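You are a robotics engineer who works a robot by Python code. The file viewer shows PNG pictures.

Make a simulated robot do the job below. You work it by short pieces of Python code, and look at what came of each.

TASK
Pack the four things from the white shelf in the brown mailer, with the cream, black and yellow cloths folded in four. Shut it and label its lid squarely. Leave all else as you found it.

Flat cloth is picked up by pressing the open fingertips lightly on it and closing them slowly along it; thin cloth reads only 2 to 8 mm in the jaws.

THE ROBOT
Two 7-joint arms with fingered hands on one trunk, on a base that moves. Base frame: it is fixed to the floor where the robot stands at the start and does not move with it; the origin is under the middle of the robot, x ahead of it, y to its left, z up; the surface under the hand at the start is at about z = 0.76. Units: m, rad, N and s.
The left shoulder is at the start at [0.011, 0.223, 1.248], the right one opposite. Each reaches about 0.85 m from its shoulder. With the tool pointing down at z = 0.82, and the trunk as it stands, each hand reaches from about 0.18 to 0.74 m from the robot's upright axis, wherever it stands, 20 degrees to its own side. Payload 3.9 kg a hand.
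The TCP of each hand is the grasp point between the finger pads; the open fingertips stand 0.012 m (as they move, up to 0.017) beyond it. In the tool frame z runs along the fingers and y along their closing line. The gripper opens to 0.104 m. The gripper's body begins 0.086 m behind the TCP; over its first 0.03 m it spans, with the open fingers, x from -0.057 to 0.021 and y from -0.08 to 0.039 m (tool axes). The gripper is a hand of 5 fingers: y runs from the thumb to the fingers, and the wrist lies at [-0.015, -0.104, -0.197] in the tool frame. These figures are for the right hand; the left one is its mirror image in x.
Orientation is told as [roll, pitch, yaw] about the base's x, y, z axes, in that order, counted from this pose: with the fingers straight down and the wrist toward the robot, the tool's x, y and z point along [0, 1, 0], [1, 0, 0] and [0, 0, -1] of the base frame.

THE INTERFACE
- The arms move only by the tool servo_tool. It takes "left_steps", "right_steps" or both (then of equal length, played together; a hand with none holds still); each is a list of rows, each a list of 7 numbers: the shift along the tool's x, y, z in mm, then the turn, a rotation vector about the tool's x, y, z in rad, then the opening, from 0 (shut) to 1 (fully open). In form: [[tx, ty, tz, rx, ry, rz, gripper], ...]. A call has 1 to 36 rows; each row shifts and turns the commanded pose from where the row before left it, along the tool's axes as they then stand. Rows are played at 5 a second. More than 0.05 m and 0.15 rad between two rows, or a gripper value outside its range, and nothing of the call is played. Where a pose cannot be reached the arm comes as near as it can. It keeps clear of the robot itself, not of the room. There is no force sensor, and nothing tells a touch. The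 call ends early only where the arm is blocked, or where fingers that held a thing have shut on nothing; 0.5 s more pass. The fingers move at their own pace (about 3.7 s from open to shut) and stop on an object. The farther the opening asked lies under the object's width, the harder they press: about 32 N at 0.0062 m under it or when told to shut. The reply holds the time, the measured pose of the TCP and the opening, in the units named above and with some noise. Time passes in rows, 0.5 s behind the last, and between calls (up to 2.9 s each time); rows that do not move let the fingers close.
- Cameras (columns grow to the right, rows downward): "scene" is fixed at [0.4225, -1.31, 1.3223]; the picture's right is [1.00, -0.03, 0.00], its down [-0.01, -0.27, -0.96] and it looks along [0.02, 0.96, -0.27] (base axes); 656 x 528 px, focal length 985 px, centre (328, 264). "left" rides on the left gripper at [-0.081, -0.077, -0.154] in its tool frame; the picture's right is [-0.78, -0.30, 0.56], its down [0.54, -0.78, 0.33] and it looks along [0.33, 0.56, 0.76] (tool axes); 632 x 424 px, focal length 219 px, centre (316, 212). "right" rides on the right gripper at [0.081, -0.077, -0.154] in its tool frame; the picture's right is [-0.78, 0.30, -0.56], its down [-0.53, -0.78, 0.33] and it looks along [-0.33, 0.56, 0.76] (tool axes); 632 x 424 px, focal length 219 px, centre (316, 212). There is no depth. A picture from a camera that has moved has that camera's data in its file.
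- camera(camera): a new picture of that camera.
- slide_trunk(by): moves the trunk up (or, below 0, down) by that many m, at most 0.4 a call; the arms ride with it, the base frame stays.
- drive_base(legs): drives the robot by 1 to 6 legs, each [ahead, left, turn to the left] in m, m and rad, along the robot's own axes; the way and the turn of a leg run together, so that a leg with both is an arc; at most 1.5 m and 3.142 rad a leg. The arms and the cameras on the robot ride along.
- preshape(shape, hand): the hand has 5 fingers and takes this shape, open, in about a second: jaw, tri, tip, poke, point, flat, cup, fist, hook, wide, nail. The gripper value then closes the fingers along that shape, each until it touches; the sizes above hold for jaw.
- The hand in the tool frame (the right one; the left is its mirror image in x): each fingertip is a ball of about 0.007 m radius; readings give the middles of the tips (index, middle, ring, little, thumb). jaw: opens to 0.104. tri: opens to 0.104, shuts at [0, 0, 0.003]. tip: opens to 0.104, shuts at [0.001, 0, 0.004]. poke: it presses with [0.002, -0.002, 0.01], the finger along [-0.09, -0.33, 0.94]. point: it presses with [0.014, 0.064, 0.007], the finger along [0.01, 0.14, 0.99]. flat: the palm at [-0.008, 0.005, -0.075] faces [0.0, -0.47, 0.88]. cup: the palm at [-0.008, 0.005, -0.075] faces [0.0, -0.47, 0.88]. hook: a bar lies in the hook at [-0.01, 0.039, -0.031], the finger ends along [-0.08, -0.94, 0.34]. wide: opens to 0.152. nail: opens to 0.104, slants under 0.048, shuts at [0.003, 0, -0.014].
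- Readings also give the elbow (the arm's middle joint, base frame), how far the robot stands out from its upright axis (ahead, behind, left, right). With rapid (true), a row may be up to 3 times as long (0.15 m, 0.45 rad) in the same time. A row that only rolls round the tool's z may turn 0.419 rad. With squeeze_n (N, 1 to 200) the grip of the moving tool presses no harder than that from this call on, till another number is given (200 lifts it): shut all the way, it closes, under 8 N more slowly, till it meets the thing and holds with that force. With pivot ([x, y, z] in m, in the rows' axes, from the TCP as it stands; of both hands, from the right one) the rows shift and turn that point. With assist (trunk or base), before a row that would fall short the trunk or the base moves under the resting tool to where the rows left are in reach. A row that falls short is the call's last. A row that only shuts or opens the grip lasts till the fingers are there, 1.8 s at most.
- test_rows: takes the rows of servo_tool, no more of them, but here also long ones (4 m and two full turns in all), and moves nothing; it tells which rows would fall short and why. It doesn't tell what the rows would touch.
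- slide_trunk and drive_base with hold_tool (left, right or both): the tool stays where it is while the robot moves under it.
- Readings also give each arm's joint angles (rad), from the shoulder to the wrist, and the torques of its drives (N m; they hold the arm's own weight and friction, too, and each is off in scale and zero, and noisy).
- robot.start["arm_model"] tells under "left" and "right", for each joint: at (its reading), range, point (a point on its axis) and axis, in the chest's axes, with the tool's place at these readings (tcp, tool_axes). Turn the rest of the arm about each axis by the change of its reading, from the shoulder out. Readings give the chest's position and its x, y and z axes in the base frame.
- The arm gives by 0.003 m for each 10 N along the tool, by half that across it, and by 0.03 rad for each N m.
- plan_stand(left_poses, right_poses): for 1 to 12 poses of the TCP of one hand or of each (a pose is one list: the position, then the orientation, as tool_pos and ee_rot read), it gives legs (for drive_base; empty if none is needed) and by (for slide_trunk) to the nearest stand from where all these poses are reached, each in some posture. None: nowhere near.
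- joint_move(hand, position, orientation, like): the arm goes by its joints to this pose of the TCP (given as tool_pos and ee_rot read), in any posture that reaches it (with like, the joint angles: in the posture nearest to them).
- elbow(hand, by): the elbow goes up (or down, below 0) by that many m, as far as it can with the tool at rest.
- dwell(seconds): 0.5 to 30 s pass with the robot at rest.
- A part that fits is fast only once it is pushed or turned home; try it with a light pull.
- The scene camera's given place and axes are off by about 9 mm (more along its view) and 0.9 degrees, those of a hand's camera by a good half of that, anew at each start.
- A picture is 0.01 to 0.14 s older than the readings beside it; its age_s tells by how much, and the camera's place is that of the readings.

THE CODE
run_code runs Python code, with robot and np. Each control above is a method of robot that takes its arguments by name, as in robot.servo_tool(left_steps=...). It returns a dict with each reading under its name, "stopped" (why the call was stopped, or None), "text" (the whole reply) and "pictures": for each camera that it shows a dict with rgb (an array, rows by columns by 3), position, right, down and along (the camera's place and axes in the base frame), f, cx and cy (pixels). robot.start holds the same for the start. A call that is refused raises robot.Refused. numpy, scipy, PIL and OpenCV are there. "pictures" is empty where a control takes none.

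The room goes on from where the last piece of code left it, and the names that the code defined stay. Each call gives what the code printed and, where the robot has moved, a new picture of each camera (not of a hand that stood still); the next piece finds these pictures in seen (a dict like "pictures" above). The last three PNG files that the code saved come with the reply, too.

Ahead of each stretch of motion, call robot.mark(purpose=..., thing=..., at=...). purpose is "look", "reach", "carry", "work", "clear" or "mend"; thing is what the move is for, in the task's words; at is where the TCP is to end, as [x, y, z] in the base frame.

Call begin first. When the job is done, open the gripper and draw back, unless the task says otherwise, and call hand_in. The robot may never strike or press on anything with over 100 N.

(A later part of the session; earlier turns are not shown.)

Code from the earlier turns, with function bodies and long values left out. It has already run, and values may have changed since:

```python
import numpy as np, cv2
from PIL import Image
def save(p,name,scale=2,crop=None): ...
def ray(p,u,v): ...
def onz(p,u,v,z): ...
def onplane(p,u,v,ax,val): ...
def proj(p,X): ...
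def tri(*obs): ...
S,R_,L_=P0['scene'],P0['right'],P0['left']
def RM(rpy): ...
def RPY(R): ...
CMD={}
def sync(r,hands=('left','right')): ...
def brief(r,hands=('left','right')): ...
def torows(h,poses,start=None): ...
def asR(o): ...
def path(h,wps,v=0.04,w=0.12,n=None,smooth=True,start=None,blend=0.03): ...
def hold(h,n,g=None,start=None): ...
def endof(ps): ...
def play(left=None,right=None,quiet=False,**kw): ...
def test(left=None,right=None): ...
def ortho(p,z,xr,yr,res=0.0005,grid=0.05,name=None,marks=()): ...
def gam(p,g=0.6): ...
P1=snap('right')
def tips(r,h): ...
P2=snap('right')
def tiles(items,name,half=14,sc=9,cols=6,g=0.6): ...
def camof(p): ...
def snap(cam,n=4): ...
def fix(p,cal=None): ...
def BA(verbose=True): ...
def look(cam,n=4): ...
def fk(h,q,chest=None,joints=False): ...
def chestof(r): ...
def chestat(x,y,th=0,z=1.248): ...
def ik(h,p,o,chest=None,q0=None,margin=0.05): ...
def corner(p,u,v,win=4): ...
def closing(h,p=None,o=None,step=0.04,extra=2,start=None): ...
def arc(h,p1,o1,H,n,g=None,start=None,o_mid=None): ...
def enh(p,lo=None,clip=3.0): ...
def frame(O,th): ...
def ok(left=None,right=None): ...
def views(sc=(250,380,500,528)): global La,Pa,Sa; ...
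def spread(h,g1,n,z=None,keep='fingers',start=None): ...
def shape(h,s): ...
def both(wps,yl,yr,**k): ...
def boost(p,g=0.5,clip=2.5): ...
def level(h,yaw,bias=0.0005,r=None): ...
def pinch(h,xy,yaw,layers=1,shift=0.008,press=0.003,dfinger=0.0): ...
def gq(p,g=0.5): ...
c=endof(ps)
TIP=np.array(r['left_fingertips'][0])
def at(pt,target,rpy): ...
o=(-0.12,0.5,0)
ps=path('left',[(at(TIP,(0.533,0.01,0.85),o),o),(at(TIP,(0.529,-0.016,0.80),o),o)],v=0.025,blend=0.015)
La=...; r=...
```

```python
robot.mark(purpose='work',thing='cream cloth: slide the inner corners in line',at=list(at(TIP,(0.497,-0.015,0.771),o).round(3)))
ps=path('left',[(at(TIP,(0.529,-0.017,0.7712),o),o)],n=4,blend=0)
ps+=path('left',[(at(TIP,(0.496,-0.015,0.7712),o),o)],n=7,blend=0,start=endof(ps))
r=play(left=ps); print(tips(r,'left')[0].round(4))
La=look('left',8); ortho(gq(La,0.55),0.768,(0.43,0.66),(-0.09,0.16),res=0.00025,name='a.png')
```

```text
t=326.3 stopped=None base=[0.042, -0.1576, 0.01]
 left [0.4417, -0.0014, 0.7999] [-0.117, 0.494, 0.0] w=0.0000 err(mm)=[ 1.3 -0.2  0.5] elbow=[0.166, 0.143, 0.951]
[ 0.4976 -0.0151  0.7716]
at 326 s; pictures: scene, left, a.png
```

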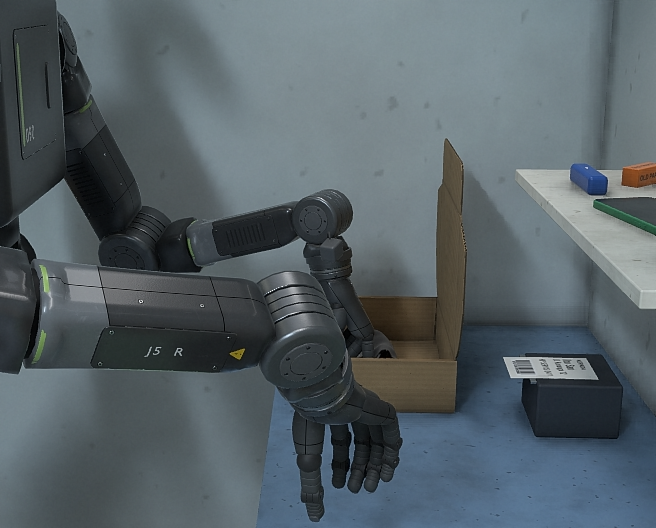

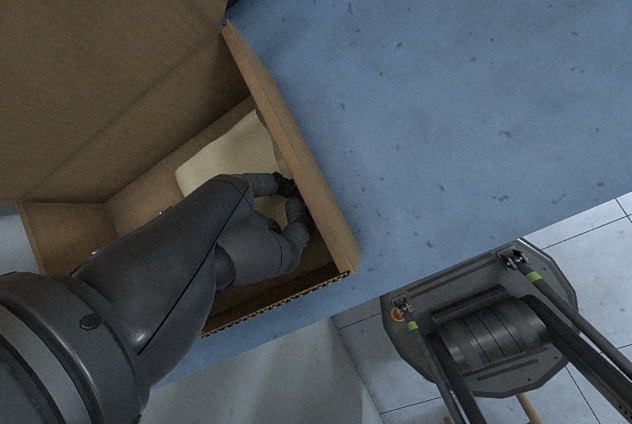

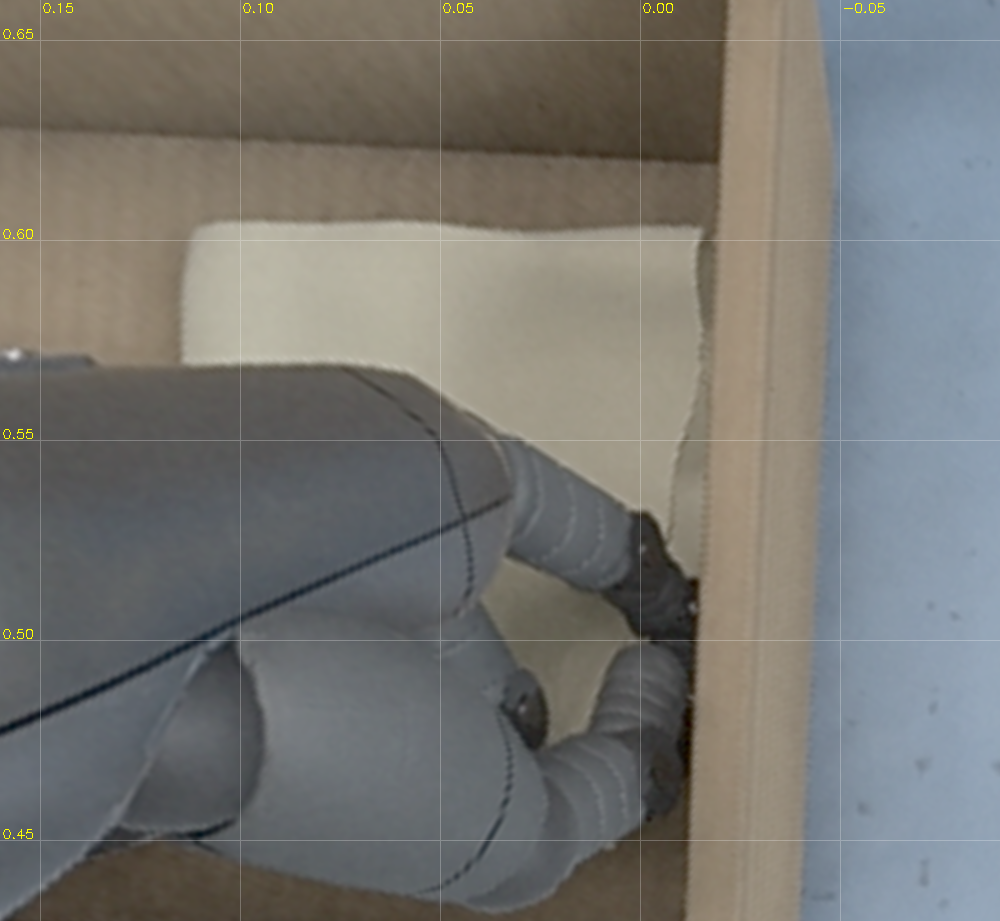

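```python
robot.mark(purpose='clear',thing='cream cloth',at=[0.45,0.03,0.90])
ps=path('left',[(at(TIP,(0.497,-0.015,0.795),o),o),((0.45,0.035,0.90),(-0.1,0.25,0))],v=0.022,blend=0.01)
r=play(left=ps)
La=look('left',8); ortho(gq(La,0.55),0.77,(0.41,0.66),(-0.07,0.26),res=0.0003,name='a.png')
```

```text
t=328.2 stopped=None base=[0.042, -0.1576, 0.01]
 left [0.4502, 0.0348, 0.8991] [-0.096, 0.253, 0.002] w=0.0960 err(mm)=[ 0.2 -0.2 -0.9] elbow=[0.16, 0.178, 0.96]
at 328 s; pictures: scene, left, a.png
```

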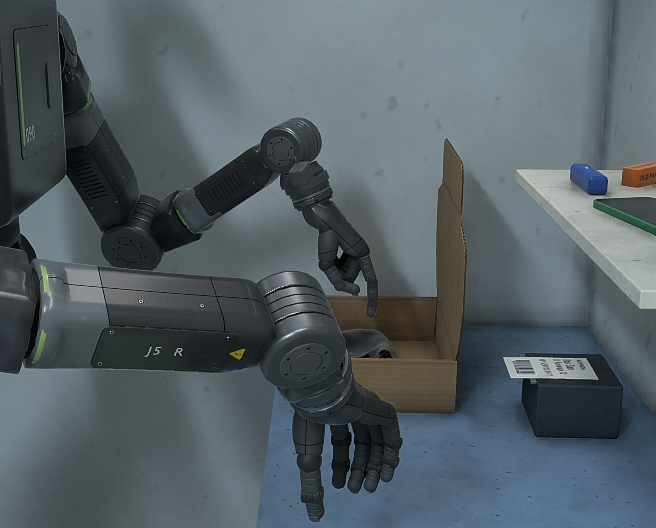

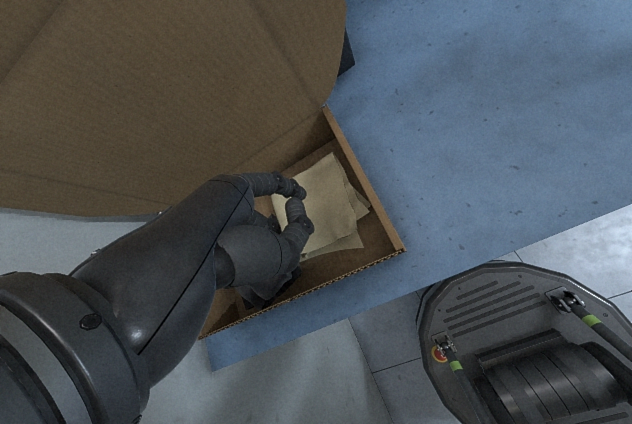

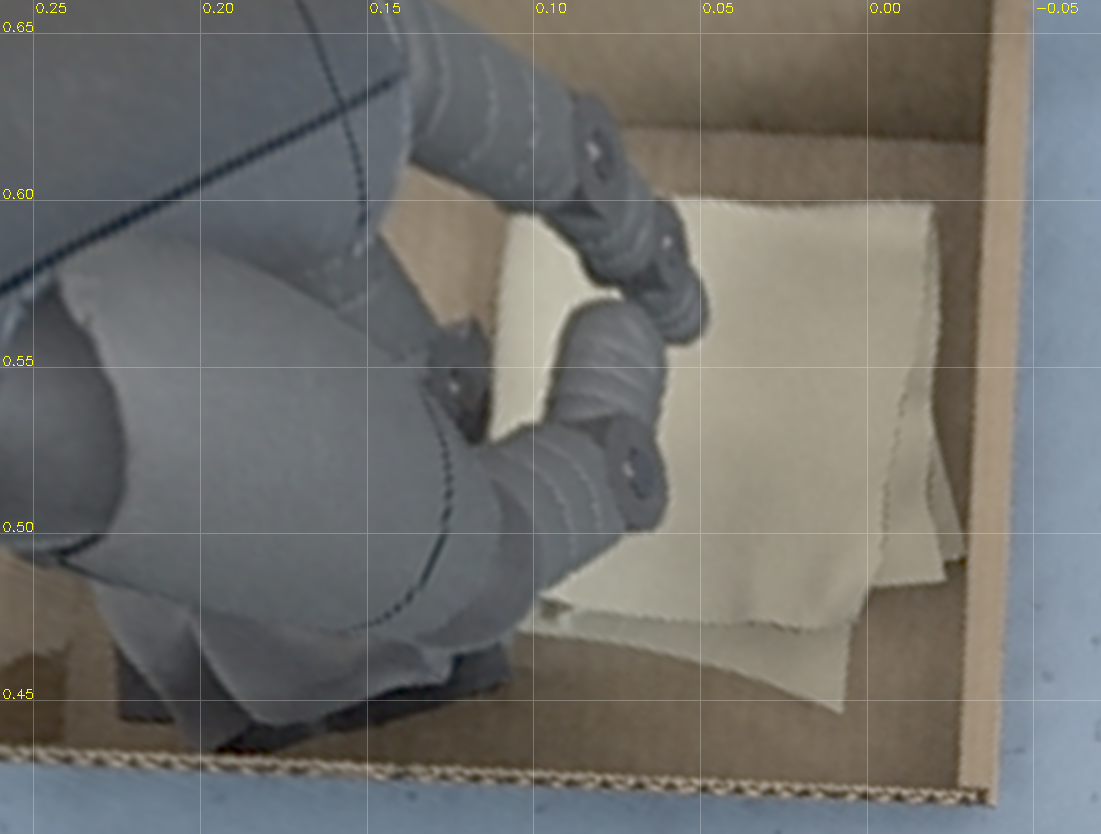

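```python
robot.mark(purpose='reach',thing='cream cloth: bottom and inner corners',at=[0.4775,0.0015,0.80])
r=shape('left','tip')
o=(-0.28,0.0,-0.615)
ps=path('left',[((0.472,0.012,0.875),(-0.25,0.05,-0.5),0.45),((0.476,0.003,0.855),o,0.33)],n=8,blend=0.01)
ps+=hold('left',3,start=endof(ps))
ps+=path('left',[((0.4775,0.0015,0.80),o,0.33)],v=0.02,start=endof(ps),blend=0)
q=None
for i,(p,R,g) in enumerate(ps):
    q,e,a,el=ik('left',p,R,q0=q)
    if i%4==0: print(el.round(3),e,end=' ')
print(ok(left=ps))
```

```text
left tip None 0.0991 [[0.0, 0.0585, 0.0013], [0.009, -0.004, -0.0476], [0.0243, -0.0081, -0.0563], [0.0358, -0.0094, -0.0632], [-0.0007, -0.0549, 0.0024]]
[0.157 0.179 0.96 ] 0.0 [0.146 0.19  0.961] 0.0 [0.146 0.188 0.96 ] 0.0 [0.142 0.185 0.957] 0.0 True
at 329 s; pictures: scene, left
```

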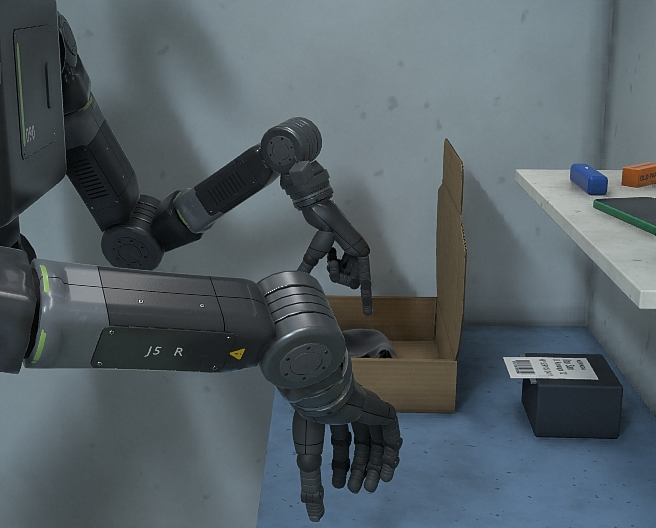

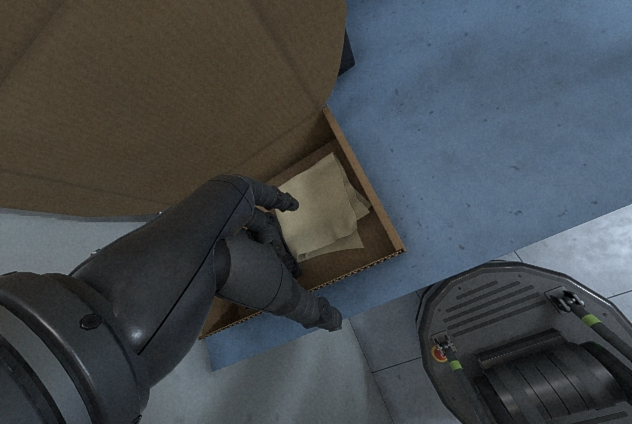

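```python
r=play(left=ps); print(tips(r,'left').round(4), r['left_fingertips'])
La=look('left',8); ortho(gq(La,0.55),0.766,(0.41,0.62),(-0.06,0.14),res=0.00022,name='a.png',marks=[(0.457,0.016),(0.498,-0.013)])
```

```text
t=332.7 stopped=None base=[0.042, -0.1576, 0.01]
 left [0.4778, 0.0023, 0.7994] [-0.279, 0.002, -0.611] w=0.0336 err(mm)=[ 0.3  0.8 -0.6] elbow=[0.137, 0.184, 0.954]
[[ 0.4965 -0.0117  0.7949]
 [ 0.4865  0.0224  0.8421]
 [ 0.4948  0.039   0.8445]
 [ 0.5004  0.0493  0.8476]
 [ 0.4571  0.0169  0.7967]] [[0.0005, 0.0234, 0.0045], [0.0089, -0.0045, -0.047], [0.0259, -0.0072, -0.0543], [0.0362, -0.0085, -0.0605], [0.0008, -0.0253, 0.0026]]
at 333 s; pictures: scene, left, a.png
```

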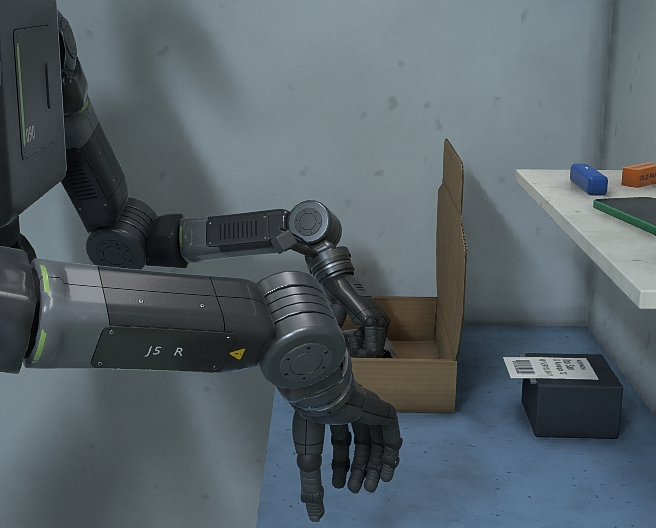

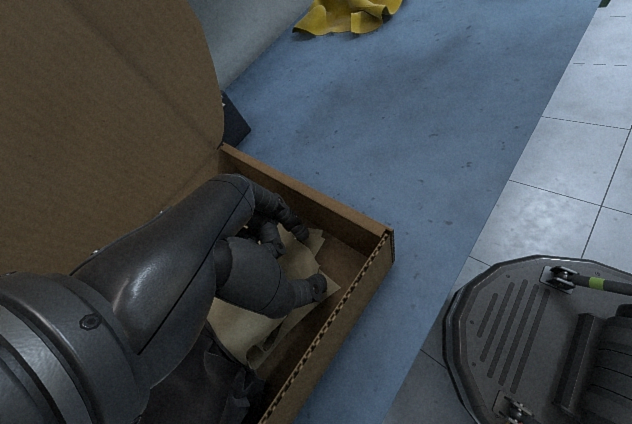

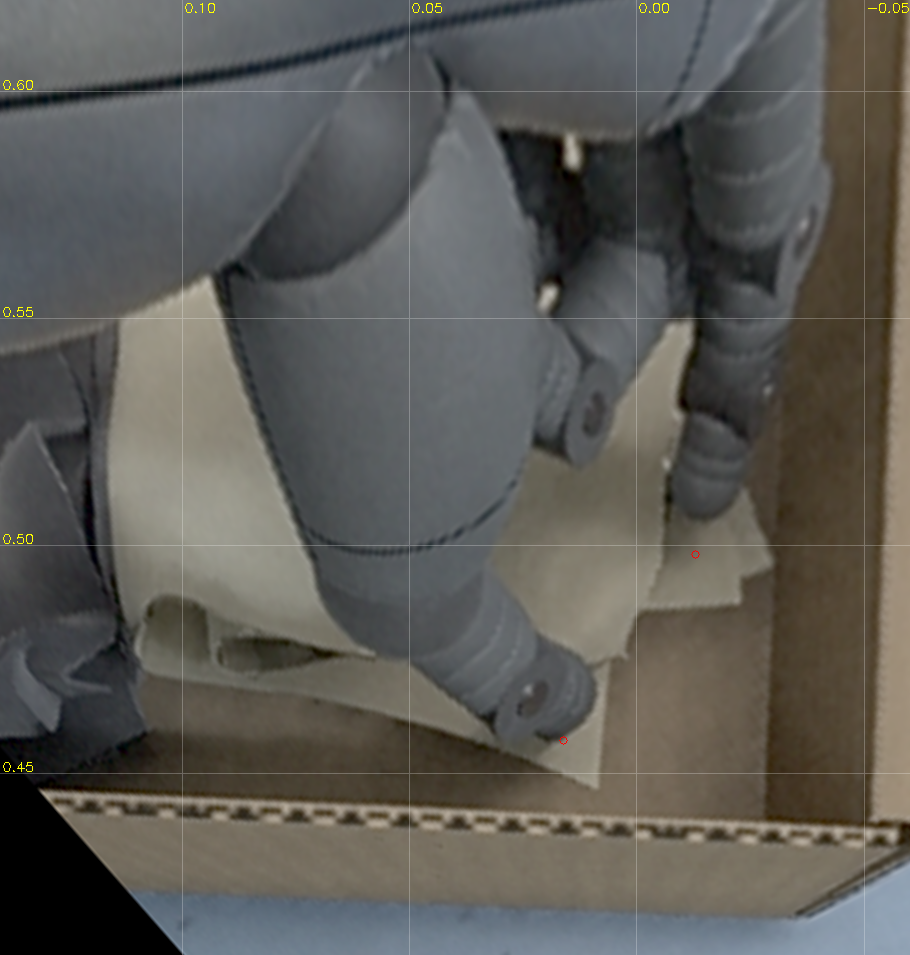

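```python
o=(-0.28,-0.068,-0.66)
def thumb(g): return np.array([0.0006,-(0.008+0.0524*g),0.0027])
T=(0.4585,0.0155,0.7700)
robot.mark(purpose='work',thing='cream cloth: draw the inner corners to the pinned bottom corner',at=list(at(thumb(0.06),T,o).round(3)))
ps=path('left',[(at(thumb(0.33),(T[0],T[1],0.777),o),o),(at(thumb(0.33),T,o),o)],n=4,blend=0)
for g in np.linspace(0.33,0.06,9)[1:]: ps.append((at(thumb(g),T,o),asR(o),float(g)))
r=play(left=ps); print(tips(r,'left')[[0,4]].round(4))
La=look('left',8); ortho(gq(La,0.55),0.766,(0.41,0.62),(-0.06,0.14),res=0.00022,name='a.png')
```

```text
t=335.5 stopped=None base=[0.042, -0.1576, 0.01]
 left [0.4672, 0.0086, 0.7736] [-0.281, -0.068, -0.661] w=0.0073 err(mm)=[-0.  -0.3  0.1] elbow=[0.119, 0.188, 0.951]
[[0.471  0.0029 0.7728]
 [0.4659 0.0106 0.773 ]]
at 336 s; pictures: scene, left, a.png
```

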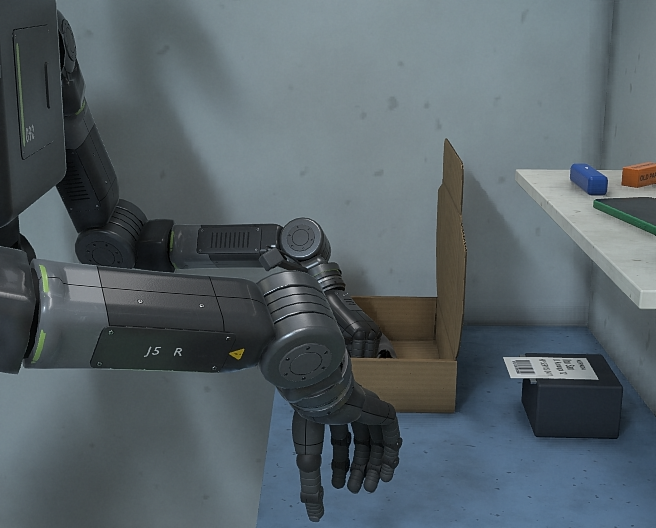

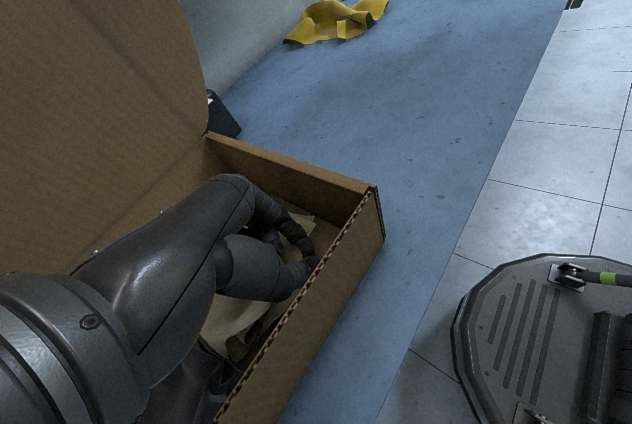

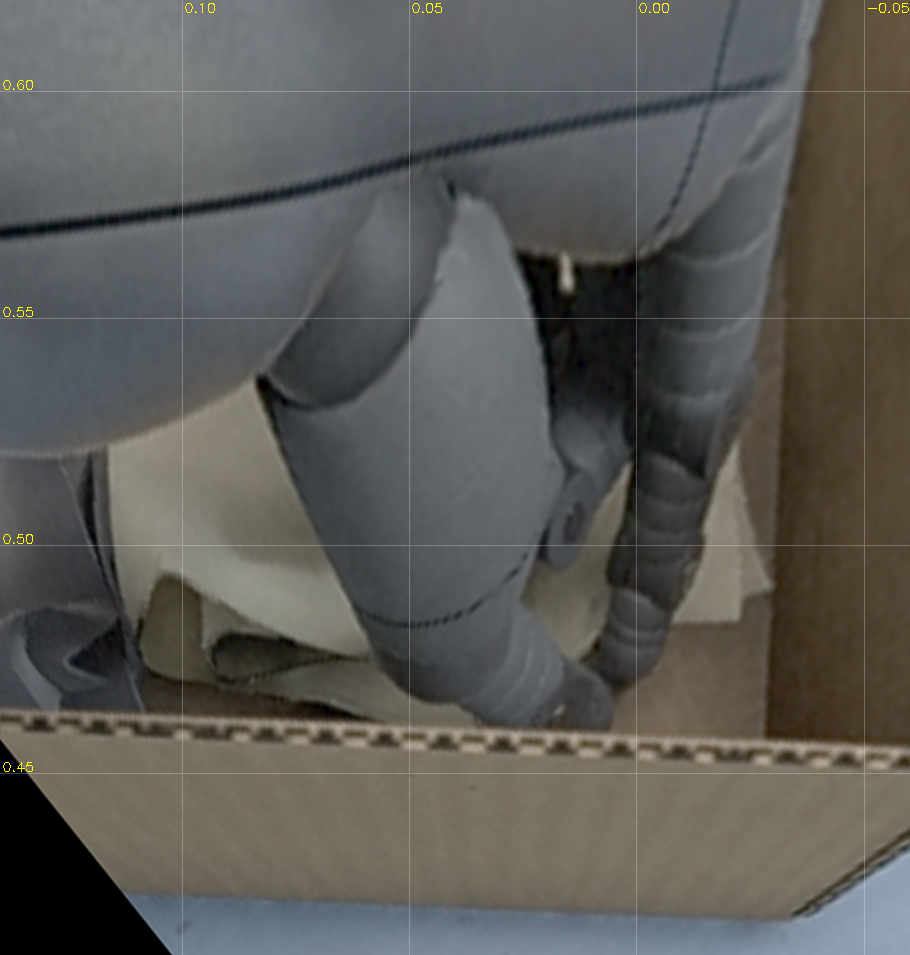

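```python
robot.mark(purpose='clear',thing='cream cloth',at=[0.478,0.003,0.83])
c=CMD['left']
ps=[(c['p']+np.array([0.002*i,-0.001*i,0.003*i]),c['R'],0.06+0.05*i) for i in range(1,4)]
ps+=path('left',[((0.482,0.012,0.835),(-0.2,0,-0.6),0.4)],v=0.018,start=endof(ps),blend=0)
r=play(left=ps)
La=look('left',8); ortho(gq(La,0.55),0.766,(0.41,0.62),(-0.06,0.14),res=0.00022,name='a.png')
```

```text
t=338.1 stopped=None base=[0.042, -0.1576, 0.01]
 left [0.482, 0.0124, 0.8344] [-0.201, -0.002, -0.604] w=0.0397 err(mm)=[ 0.   0.4 -0.6] elbow=[0.14, 0.193, 0.959]
at 338 s; pictures: scene, left, a.png
```

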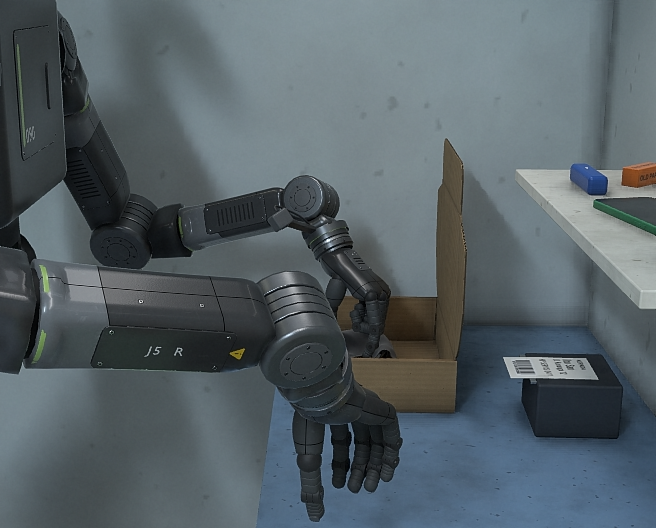

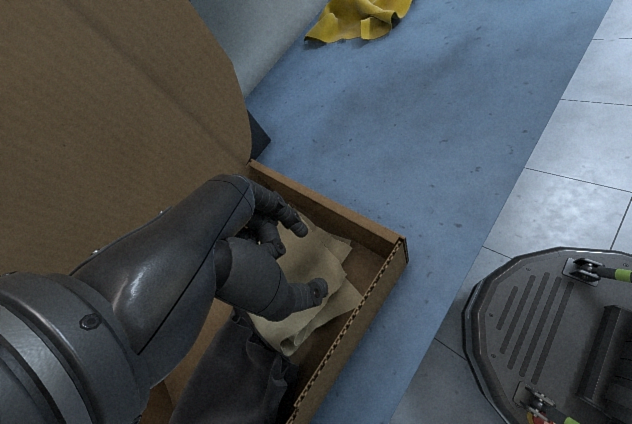

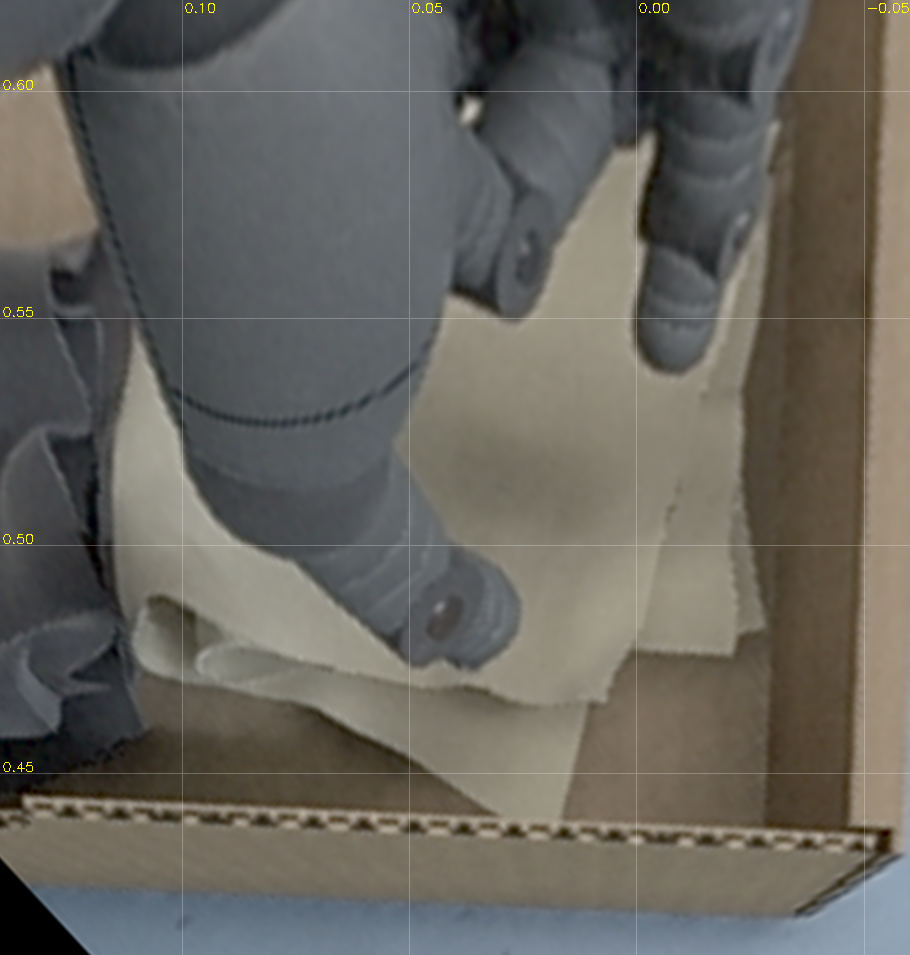

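```python
robot.mark(purpose='mend',thing='cream cloth: bottom corner that sticks out',at=[0.447,0.088,0.80])
o=(-0.18,0.1,-1.3)
pA=at(TIP,(0.452,0.026,0.858),o); pB=at(TIP,(0.447,0.025,0.795),o)
ps=path('left',[((0.478,0.03,0.862),(-0.2,0.03,-0.8)),(pA,o)],v=0.025,blend=0.01)
q=None
for p,R,g in ps+path('left',[(pB,o)],start=endof(ps)):
    q,e,a,el=ik('left',p,R,q0=q)
print(pA.round(3),pB.round(3),el.round(3),e)
if el[1]<0.26 and ok(left=ps):
    r=play(left=ps); print(r['stands out'])
    r=shape('left','point')
    ps=path('left',[(pB,o)],v=0.02)
    r=play(left=ps); print(tips(r,'left').round(4),r['stands out'])
    La=look('left',8); ortho(gq(La,0.55),0.766,(0.40,0.63),(-0.06,0.14),res=0.00022,name='a.png',marks=[(0.447,0.025)])
```

```text
[0.448 0.09  0.862] [0.443 0.089 0.799] [0.17  0.233 0.993] 0.0
t=340.1 stopped=None base=[0.042, -0.1576, 0.01]
 left [0.4485, 0.0908, 0.861] [-0.178, 0.101, -1.298] w=0.0399 err(mm)=[ 0.   1.2 -0.5] elbow=[0.182, 0.249, 1.009]
[0.49, 0.33, 0.48, 0.6]
left point None 0.096 [[-0.0143, 0.0649, -0.0014], [0.0099, -0.0087, -0.0524], [0.0253, -0.0101, -0.058], [0.0378, -0.0111, -0.0606], [-0.0179, 0.0335, -0.0276]]
t=343.2 stopped=None base=[0.042, -0.1576, 0.01]
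 left [0.4434, 0.0897, 0.798] [-0.18, 0.101, -1.298] w=0.0000 err(mm)=[-0.1  1.1 -0.5] elbow=[0.17, 0.238, 0.995]
[[0.4473 0.0244 0.7944]
 [0.4627 0.0966 0.8544]
 [0.4765 0.1038 0.8552]
 [0.4894 0.107  0.8584]
 [0.4404 0.0537 0.8243]] [0.49, 0.33, 0.47, 0.6]
at 343 s; pictures: scene, left, a.png
```

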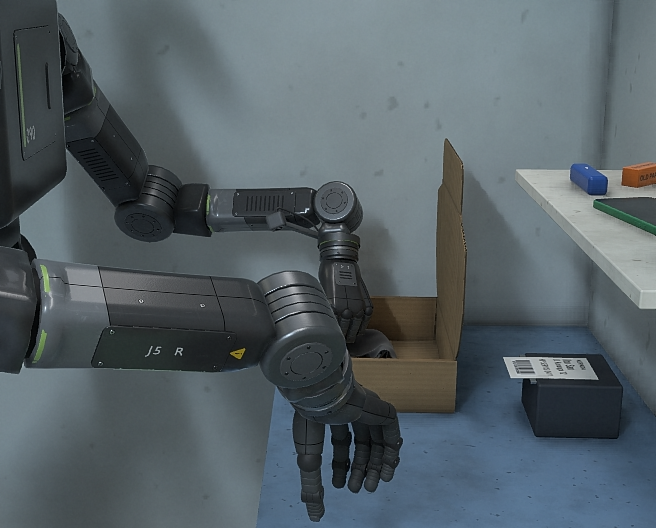

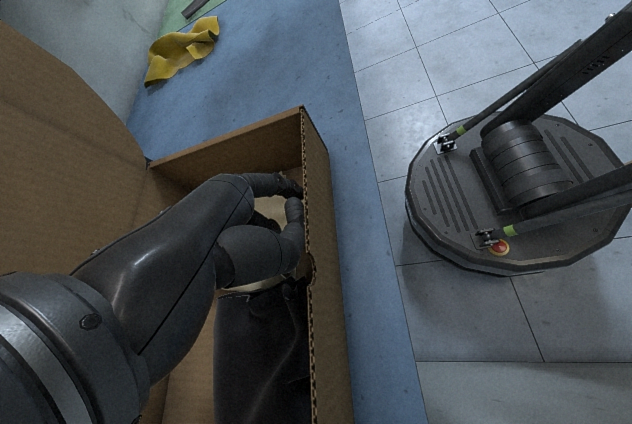

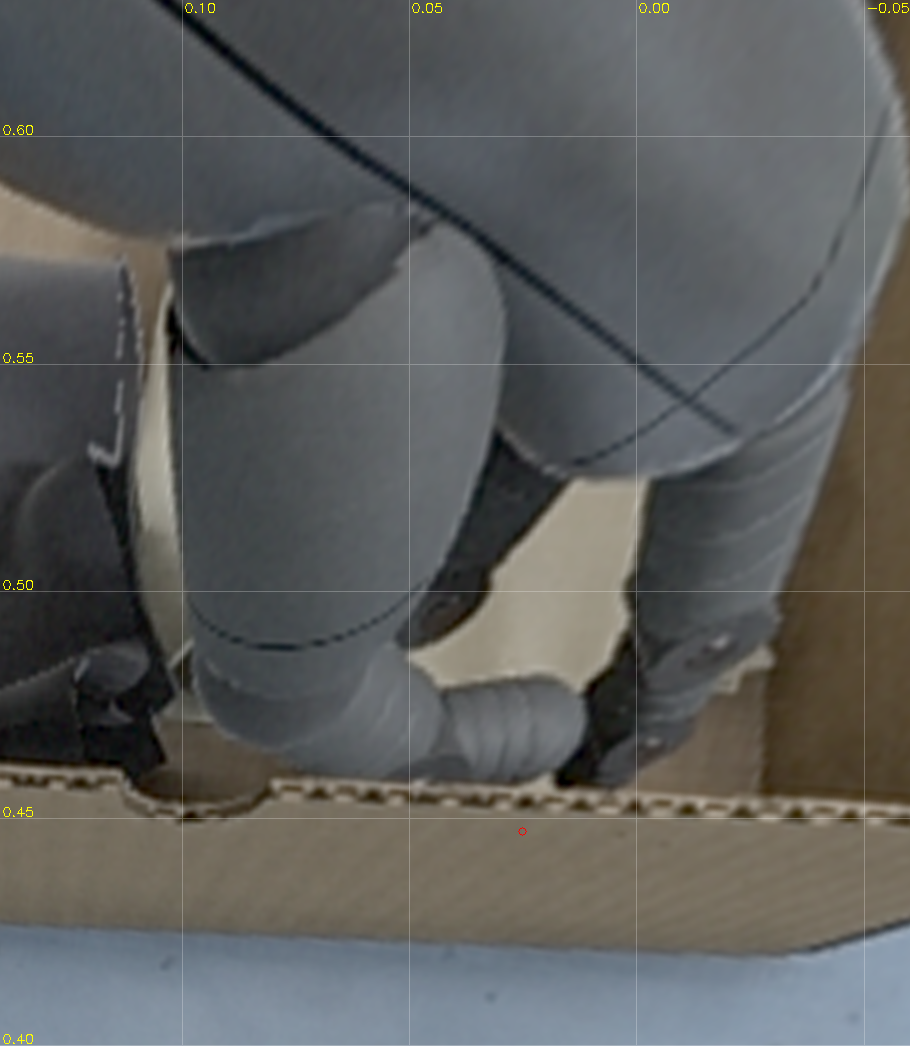

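```python
TIP=np.array([-0.0141,0.0635,-0.0006])
robot.mark(purpose='mend',thing='cream cloth: slide the bottom corner back',at=list(at(TIP,(0.49,-0.012,0.771),o).round(3)))
ps=path('left',[(at(TIP,(0.4475,0.025,0.7712),o),o)],n=3,blend=0)
ps+=path('left',[(at(TIP,(0.492,-0.012,0.7712),o),o)],n=10,blend=0,start=endof(ps))
r=play(left=ps); print(tips(r,'left')[0].round(4))
La=look('left',8); ortho(gq(La,0.55),0.766,(0.40,0.63),(-0.06,0.14),res=0.00022,name='a.png')
```

```text
t=346.0 stopped=None base=[0.042, -0.1576, 0.01]
 left [0.4883, 0.0537, 0.7743] [-0.18, 0.1, -1.298] w=0.0000 err(mm)=[ 0.   0.8 -0.1] elbow=[0.214, 0.197, 0.996]
[ 0.4916 -0.0113  0.7703]
at 346 s; pictures: scene, left, a.png
```

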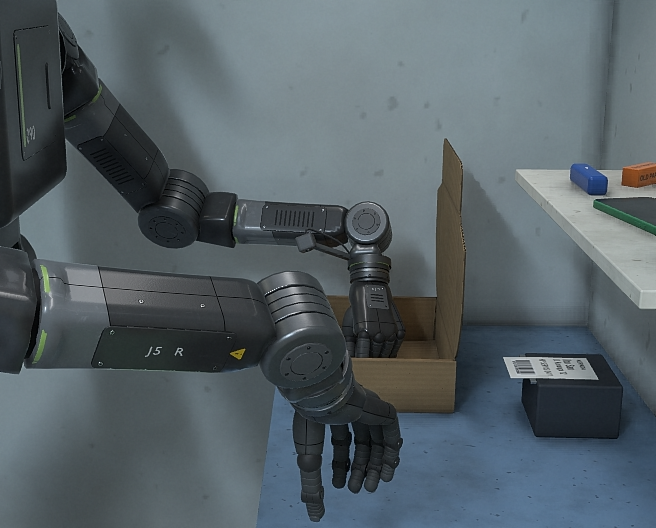

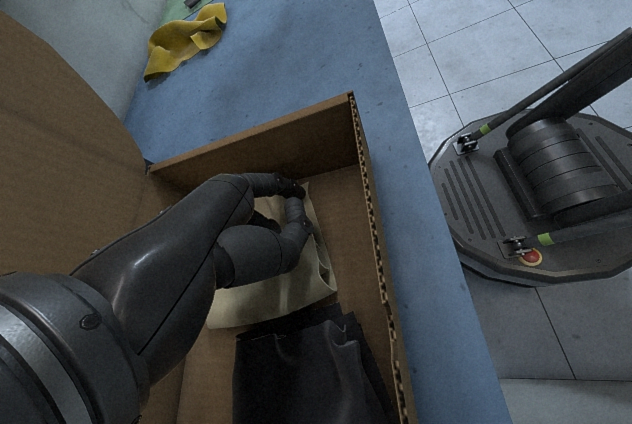

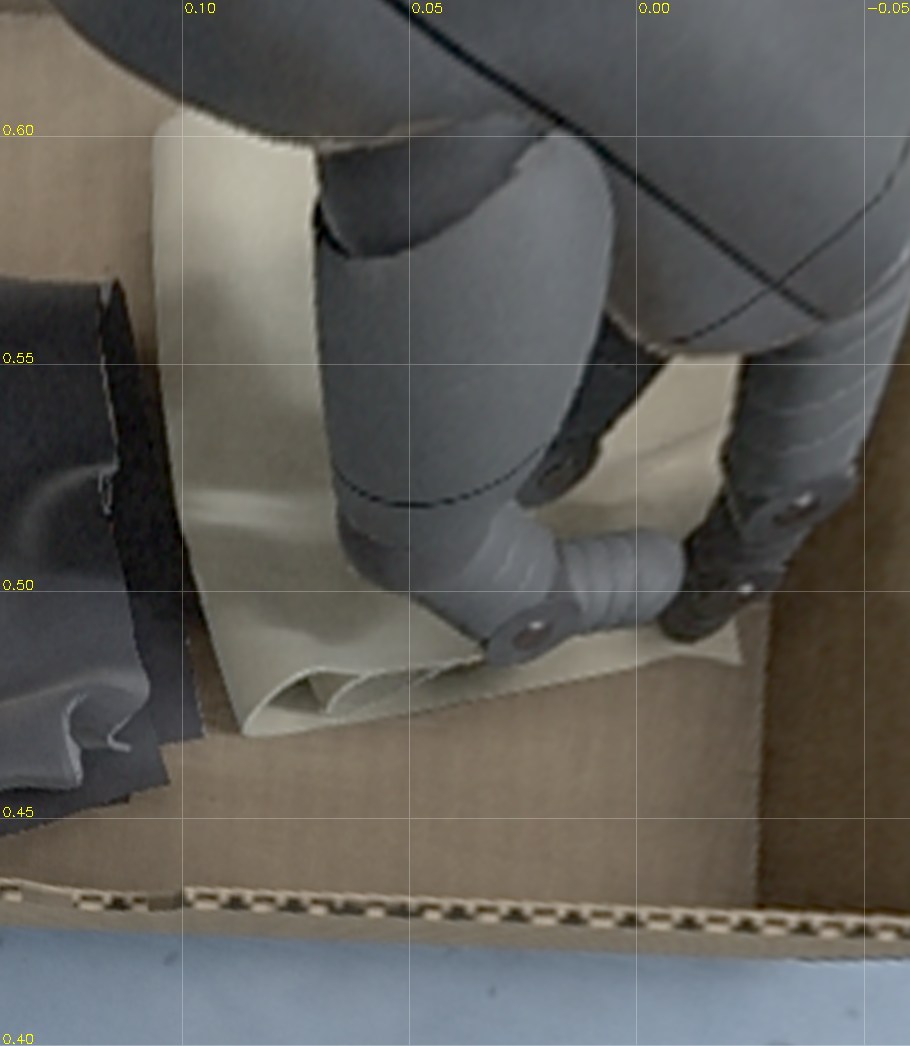

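```python
robot.mark(purpose='clear',thing='cream cloth',at=[0.50,0.03,0.90])
ps=path('left',[(at(TIP,(0.492,-0.012,0.80),o),o),((0.50,0.03,0.90),(-0.1,0.05,-1.3))],v=0.022,blend=0.008)
r=play(left=ps); print(r['stands out'])
La=look('left',8); ortho(gq(La,0.55),0.77,(0.41,0.66),(-0.07,0.26),res=0.0003,name='a.png'); save(gam(La,0.55),'b.png',7,(240,190,380,330))
```

```text
t=348.0 stopped=None base=[0.042, -0.1576, 0.01]
 left [0.4999, 0.0303, 0.899] [-0.101, 0.049, -1.298] w=0.0960 err(mm)=[-0.1  0.3 -1. ] elbow=[0.227, 0.21, 1.012]
[0.54, 0.33, 0.44, 0.6]
at 348 s; pictures: scene, left, a.png, b.png
```

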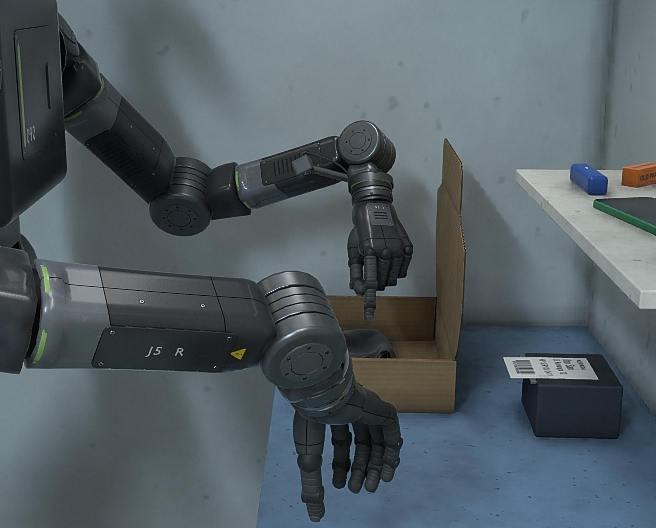

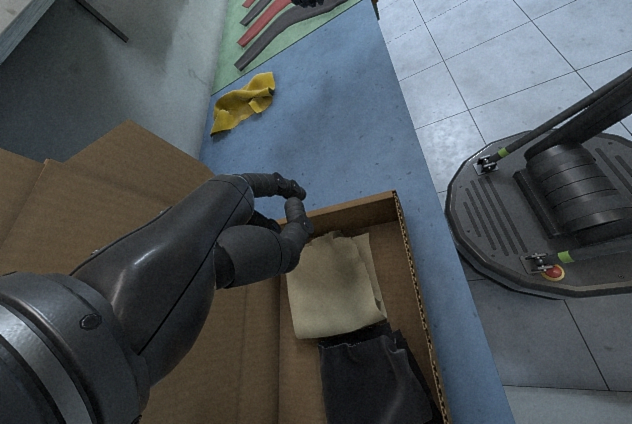

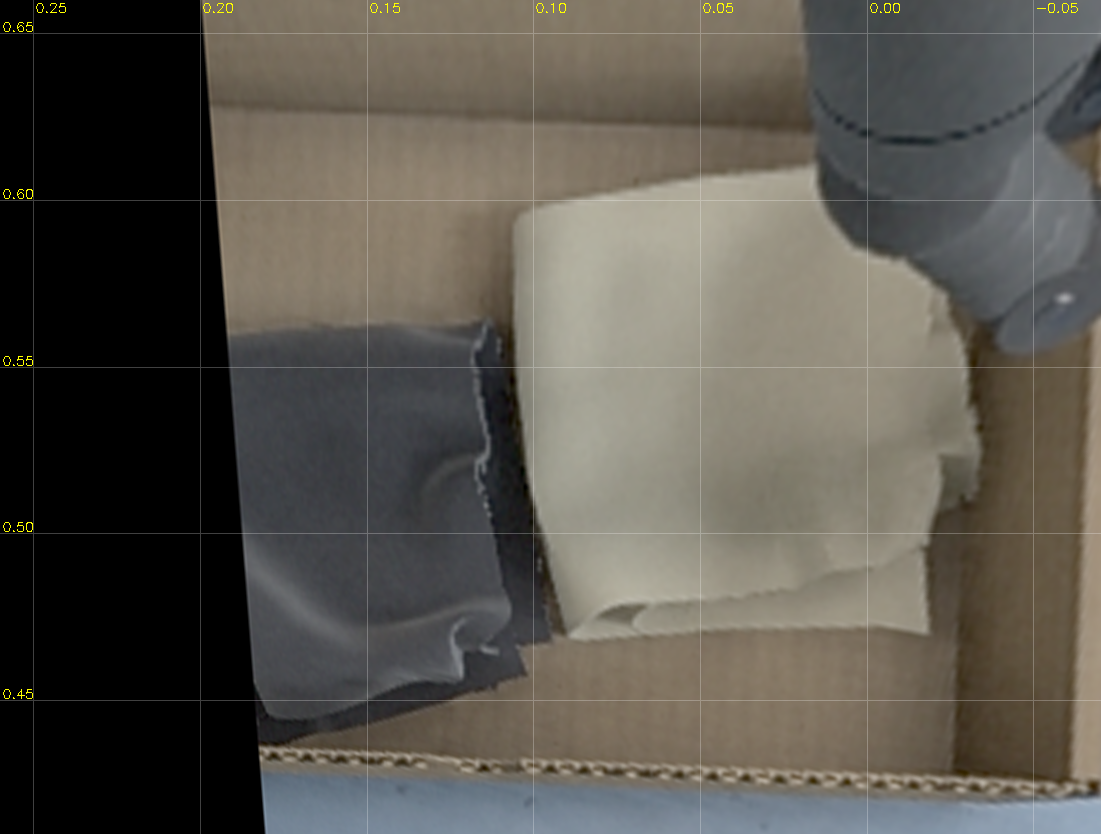

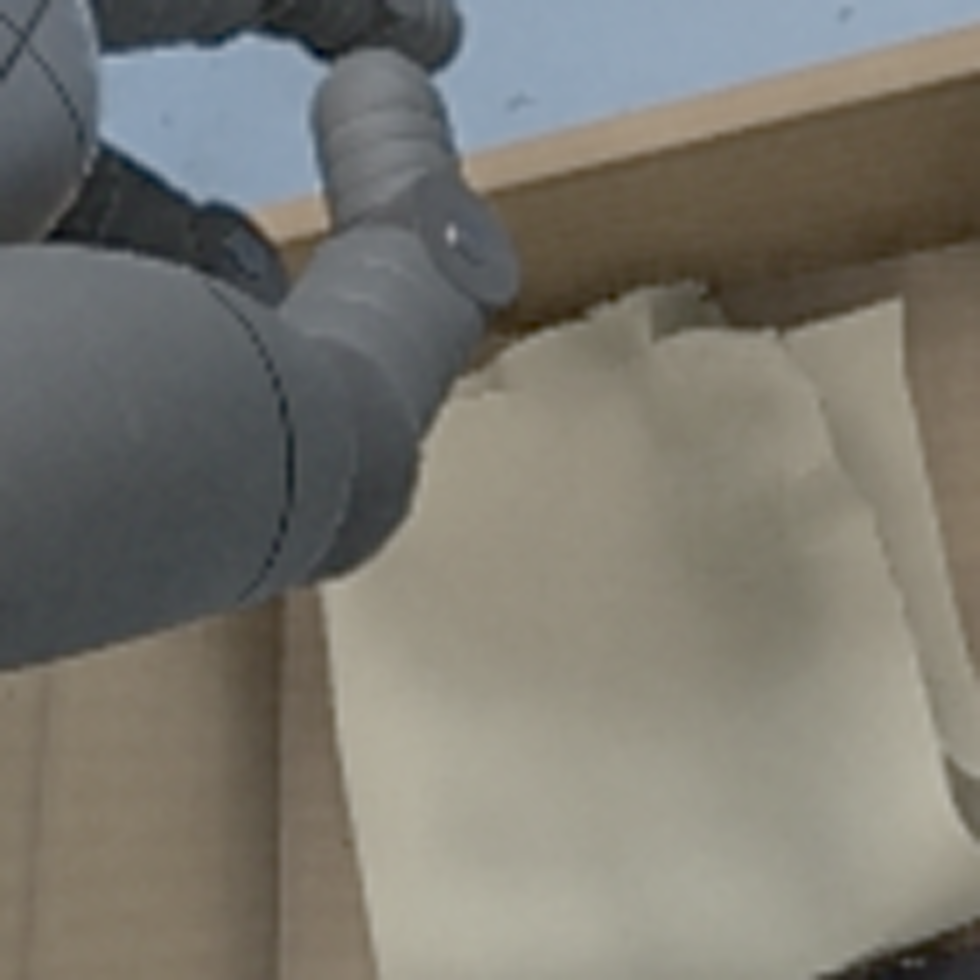

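```python
La=look('left',12)
ims=[]
for nm,p in [('La',La),('R_',fix(R_)),('P1',fix(P1)),('P2',fix(P2)),('L_',fix(L_))]:
    print(nm,np.round(p['position'],3),proj(p,(0.74,-0.45,0.77)).round(0))
    ims.append(ortho(gq(p,0.7),0.765,(0.58,0.90),(-0.62,-0.32),res=0.0005))
Image.fromarray(np.vstack([np.hstack(ims[:2]),np.hstack(ims[2:4])])).save('a.png')
save(gam(La,0.7),'b.png',12,(200,60,290,145))
```

```text
La [0.411 0.08  1.064] [241. 106.]
R_ [0.381 0.    1.104] [414. 240.]
P1 [ 0.418 -0.203  1.313] [223. 173.]
P2 [ 0.444 -0.2    0.923] [421. 168.]
L_ [0.258 0.187 1.033] [ 736. -321.]
at 348 s; pictures: a.png, b.png
```

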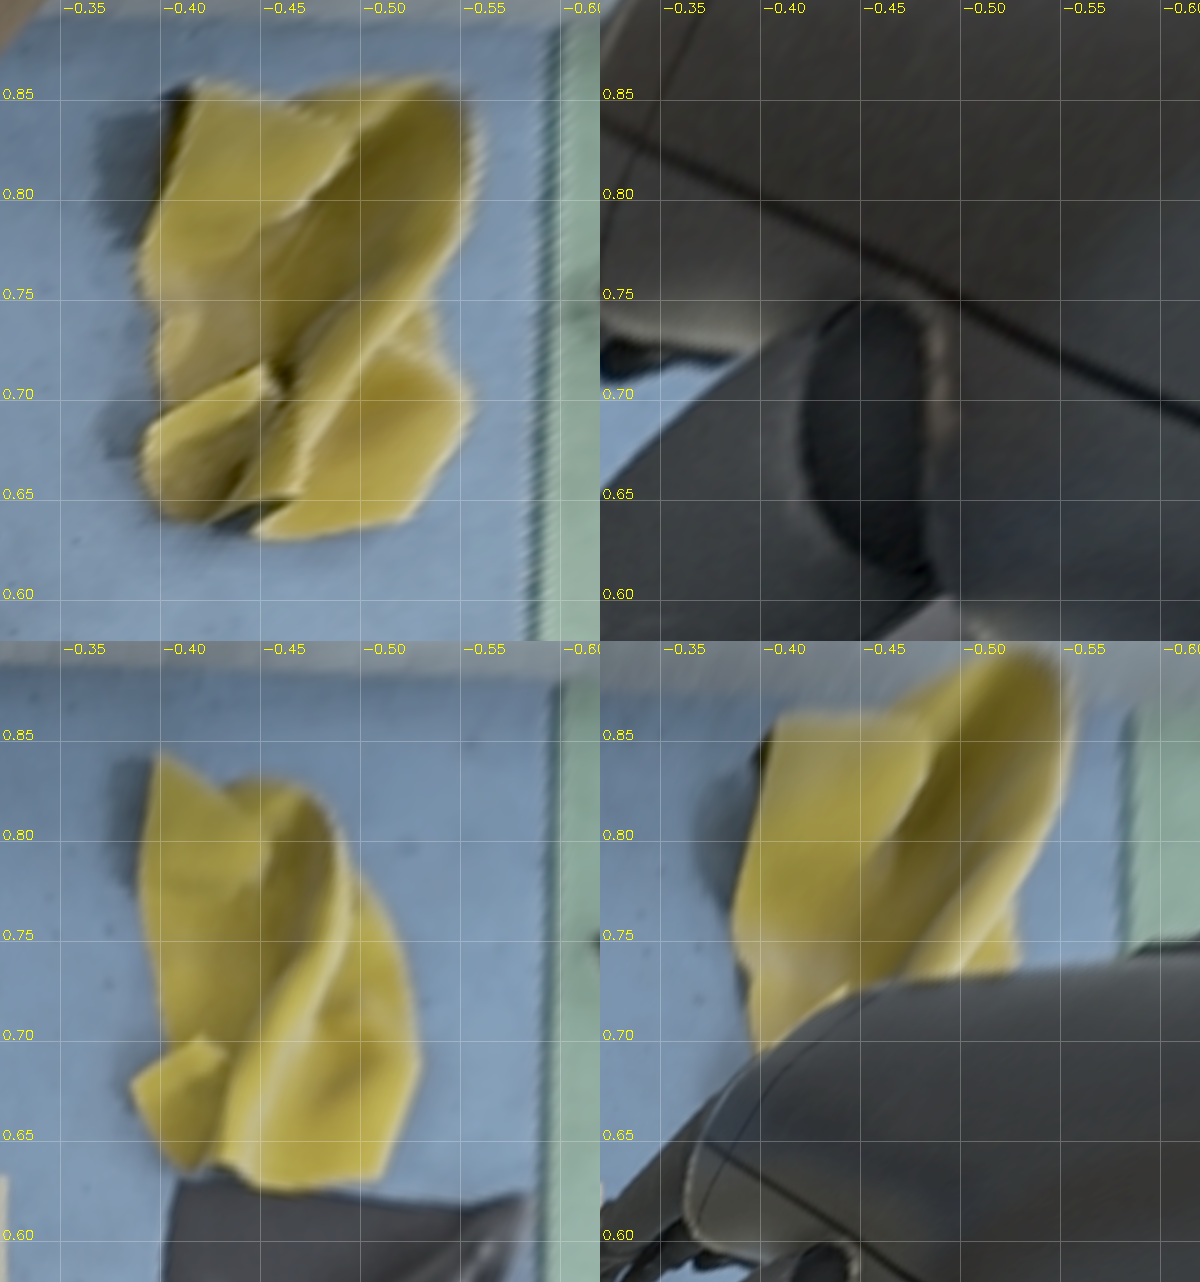

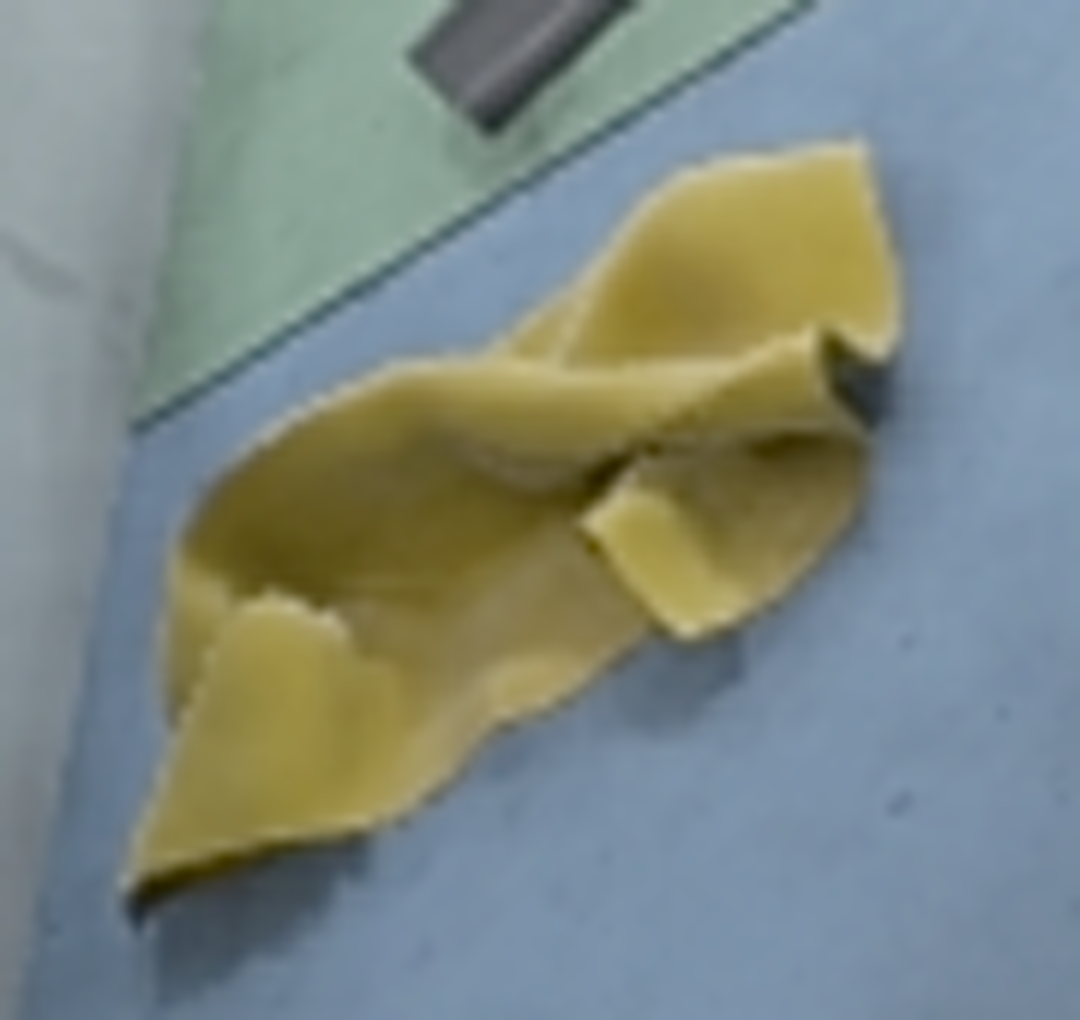

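```python
robot.mark(purpose='reach',thing='yellow cloth: near left corner',at=[0.667,-0.399,0.772])
o=(-0.3,-0.15,0.4)
ps=path('right',[((0.58,-0.42,0.85),(-0.2,-0.1,0.6),0.0),((0.66,-0.40,0.815),o,0.0),((0.667,-0.399,0.80),o,0.0)],v=0.03,w=0.1,blend=0.015)
ps2=path('right',[((0.667,-0.399,0.77),o),((0.46,-0.19,0.77),(-0.3,-0.15,1.3))],start=endof(ps))
print(len(ps),ok(right=ps+ps2))
```

```text
11 True
at 348 s; pictures: scene
```

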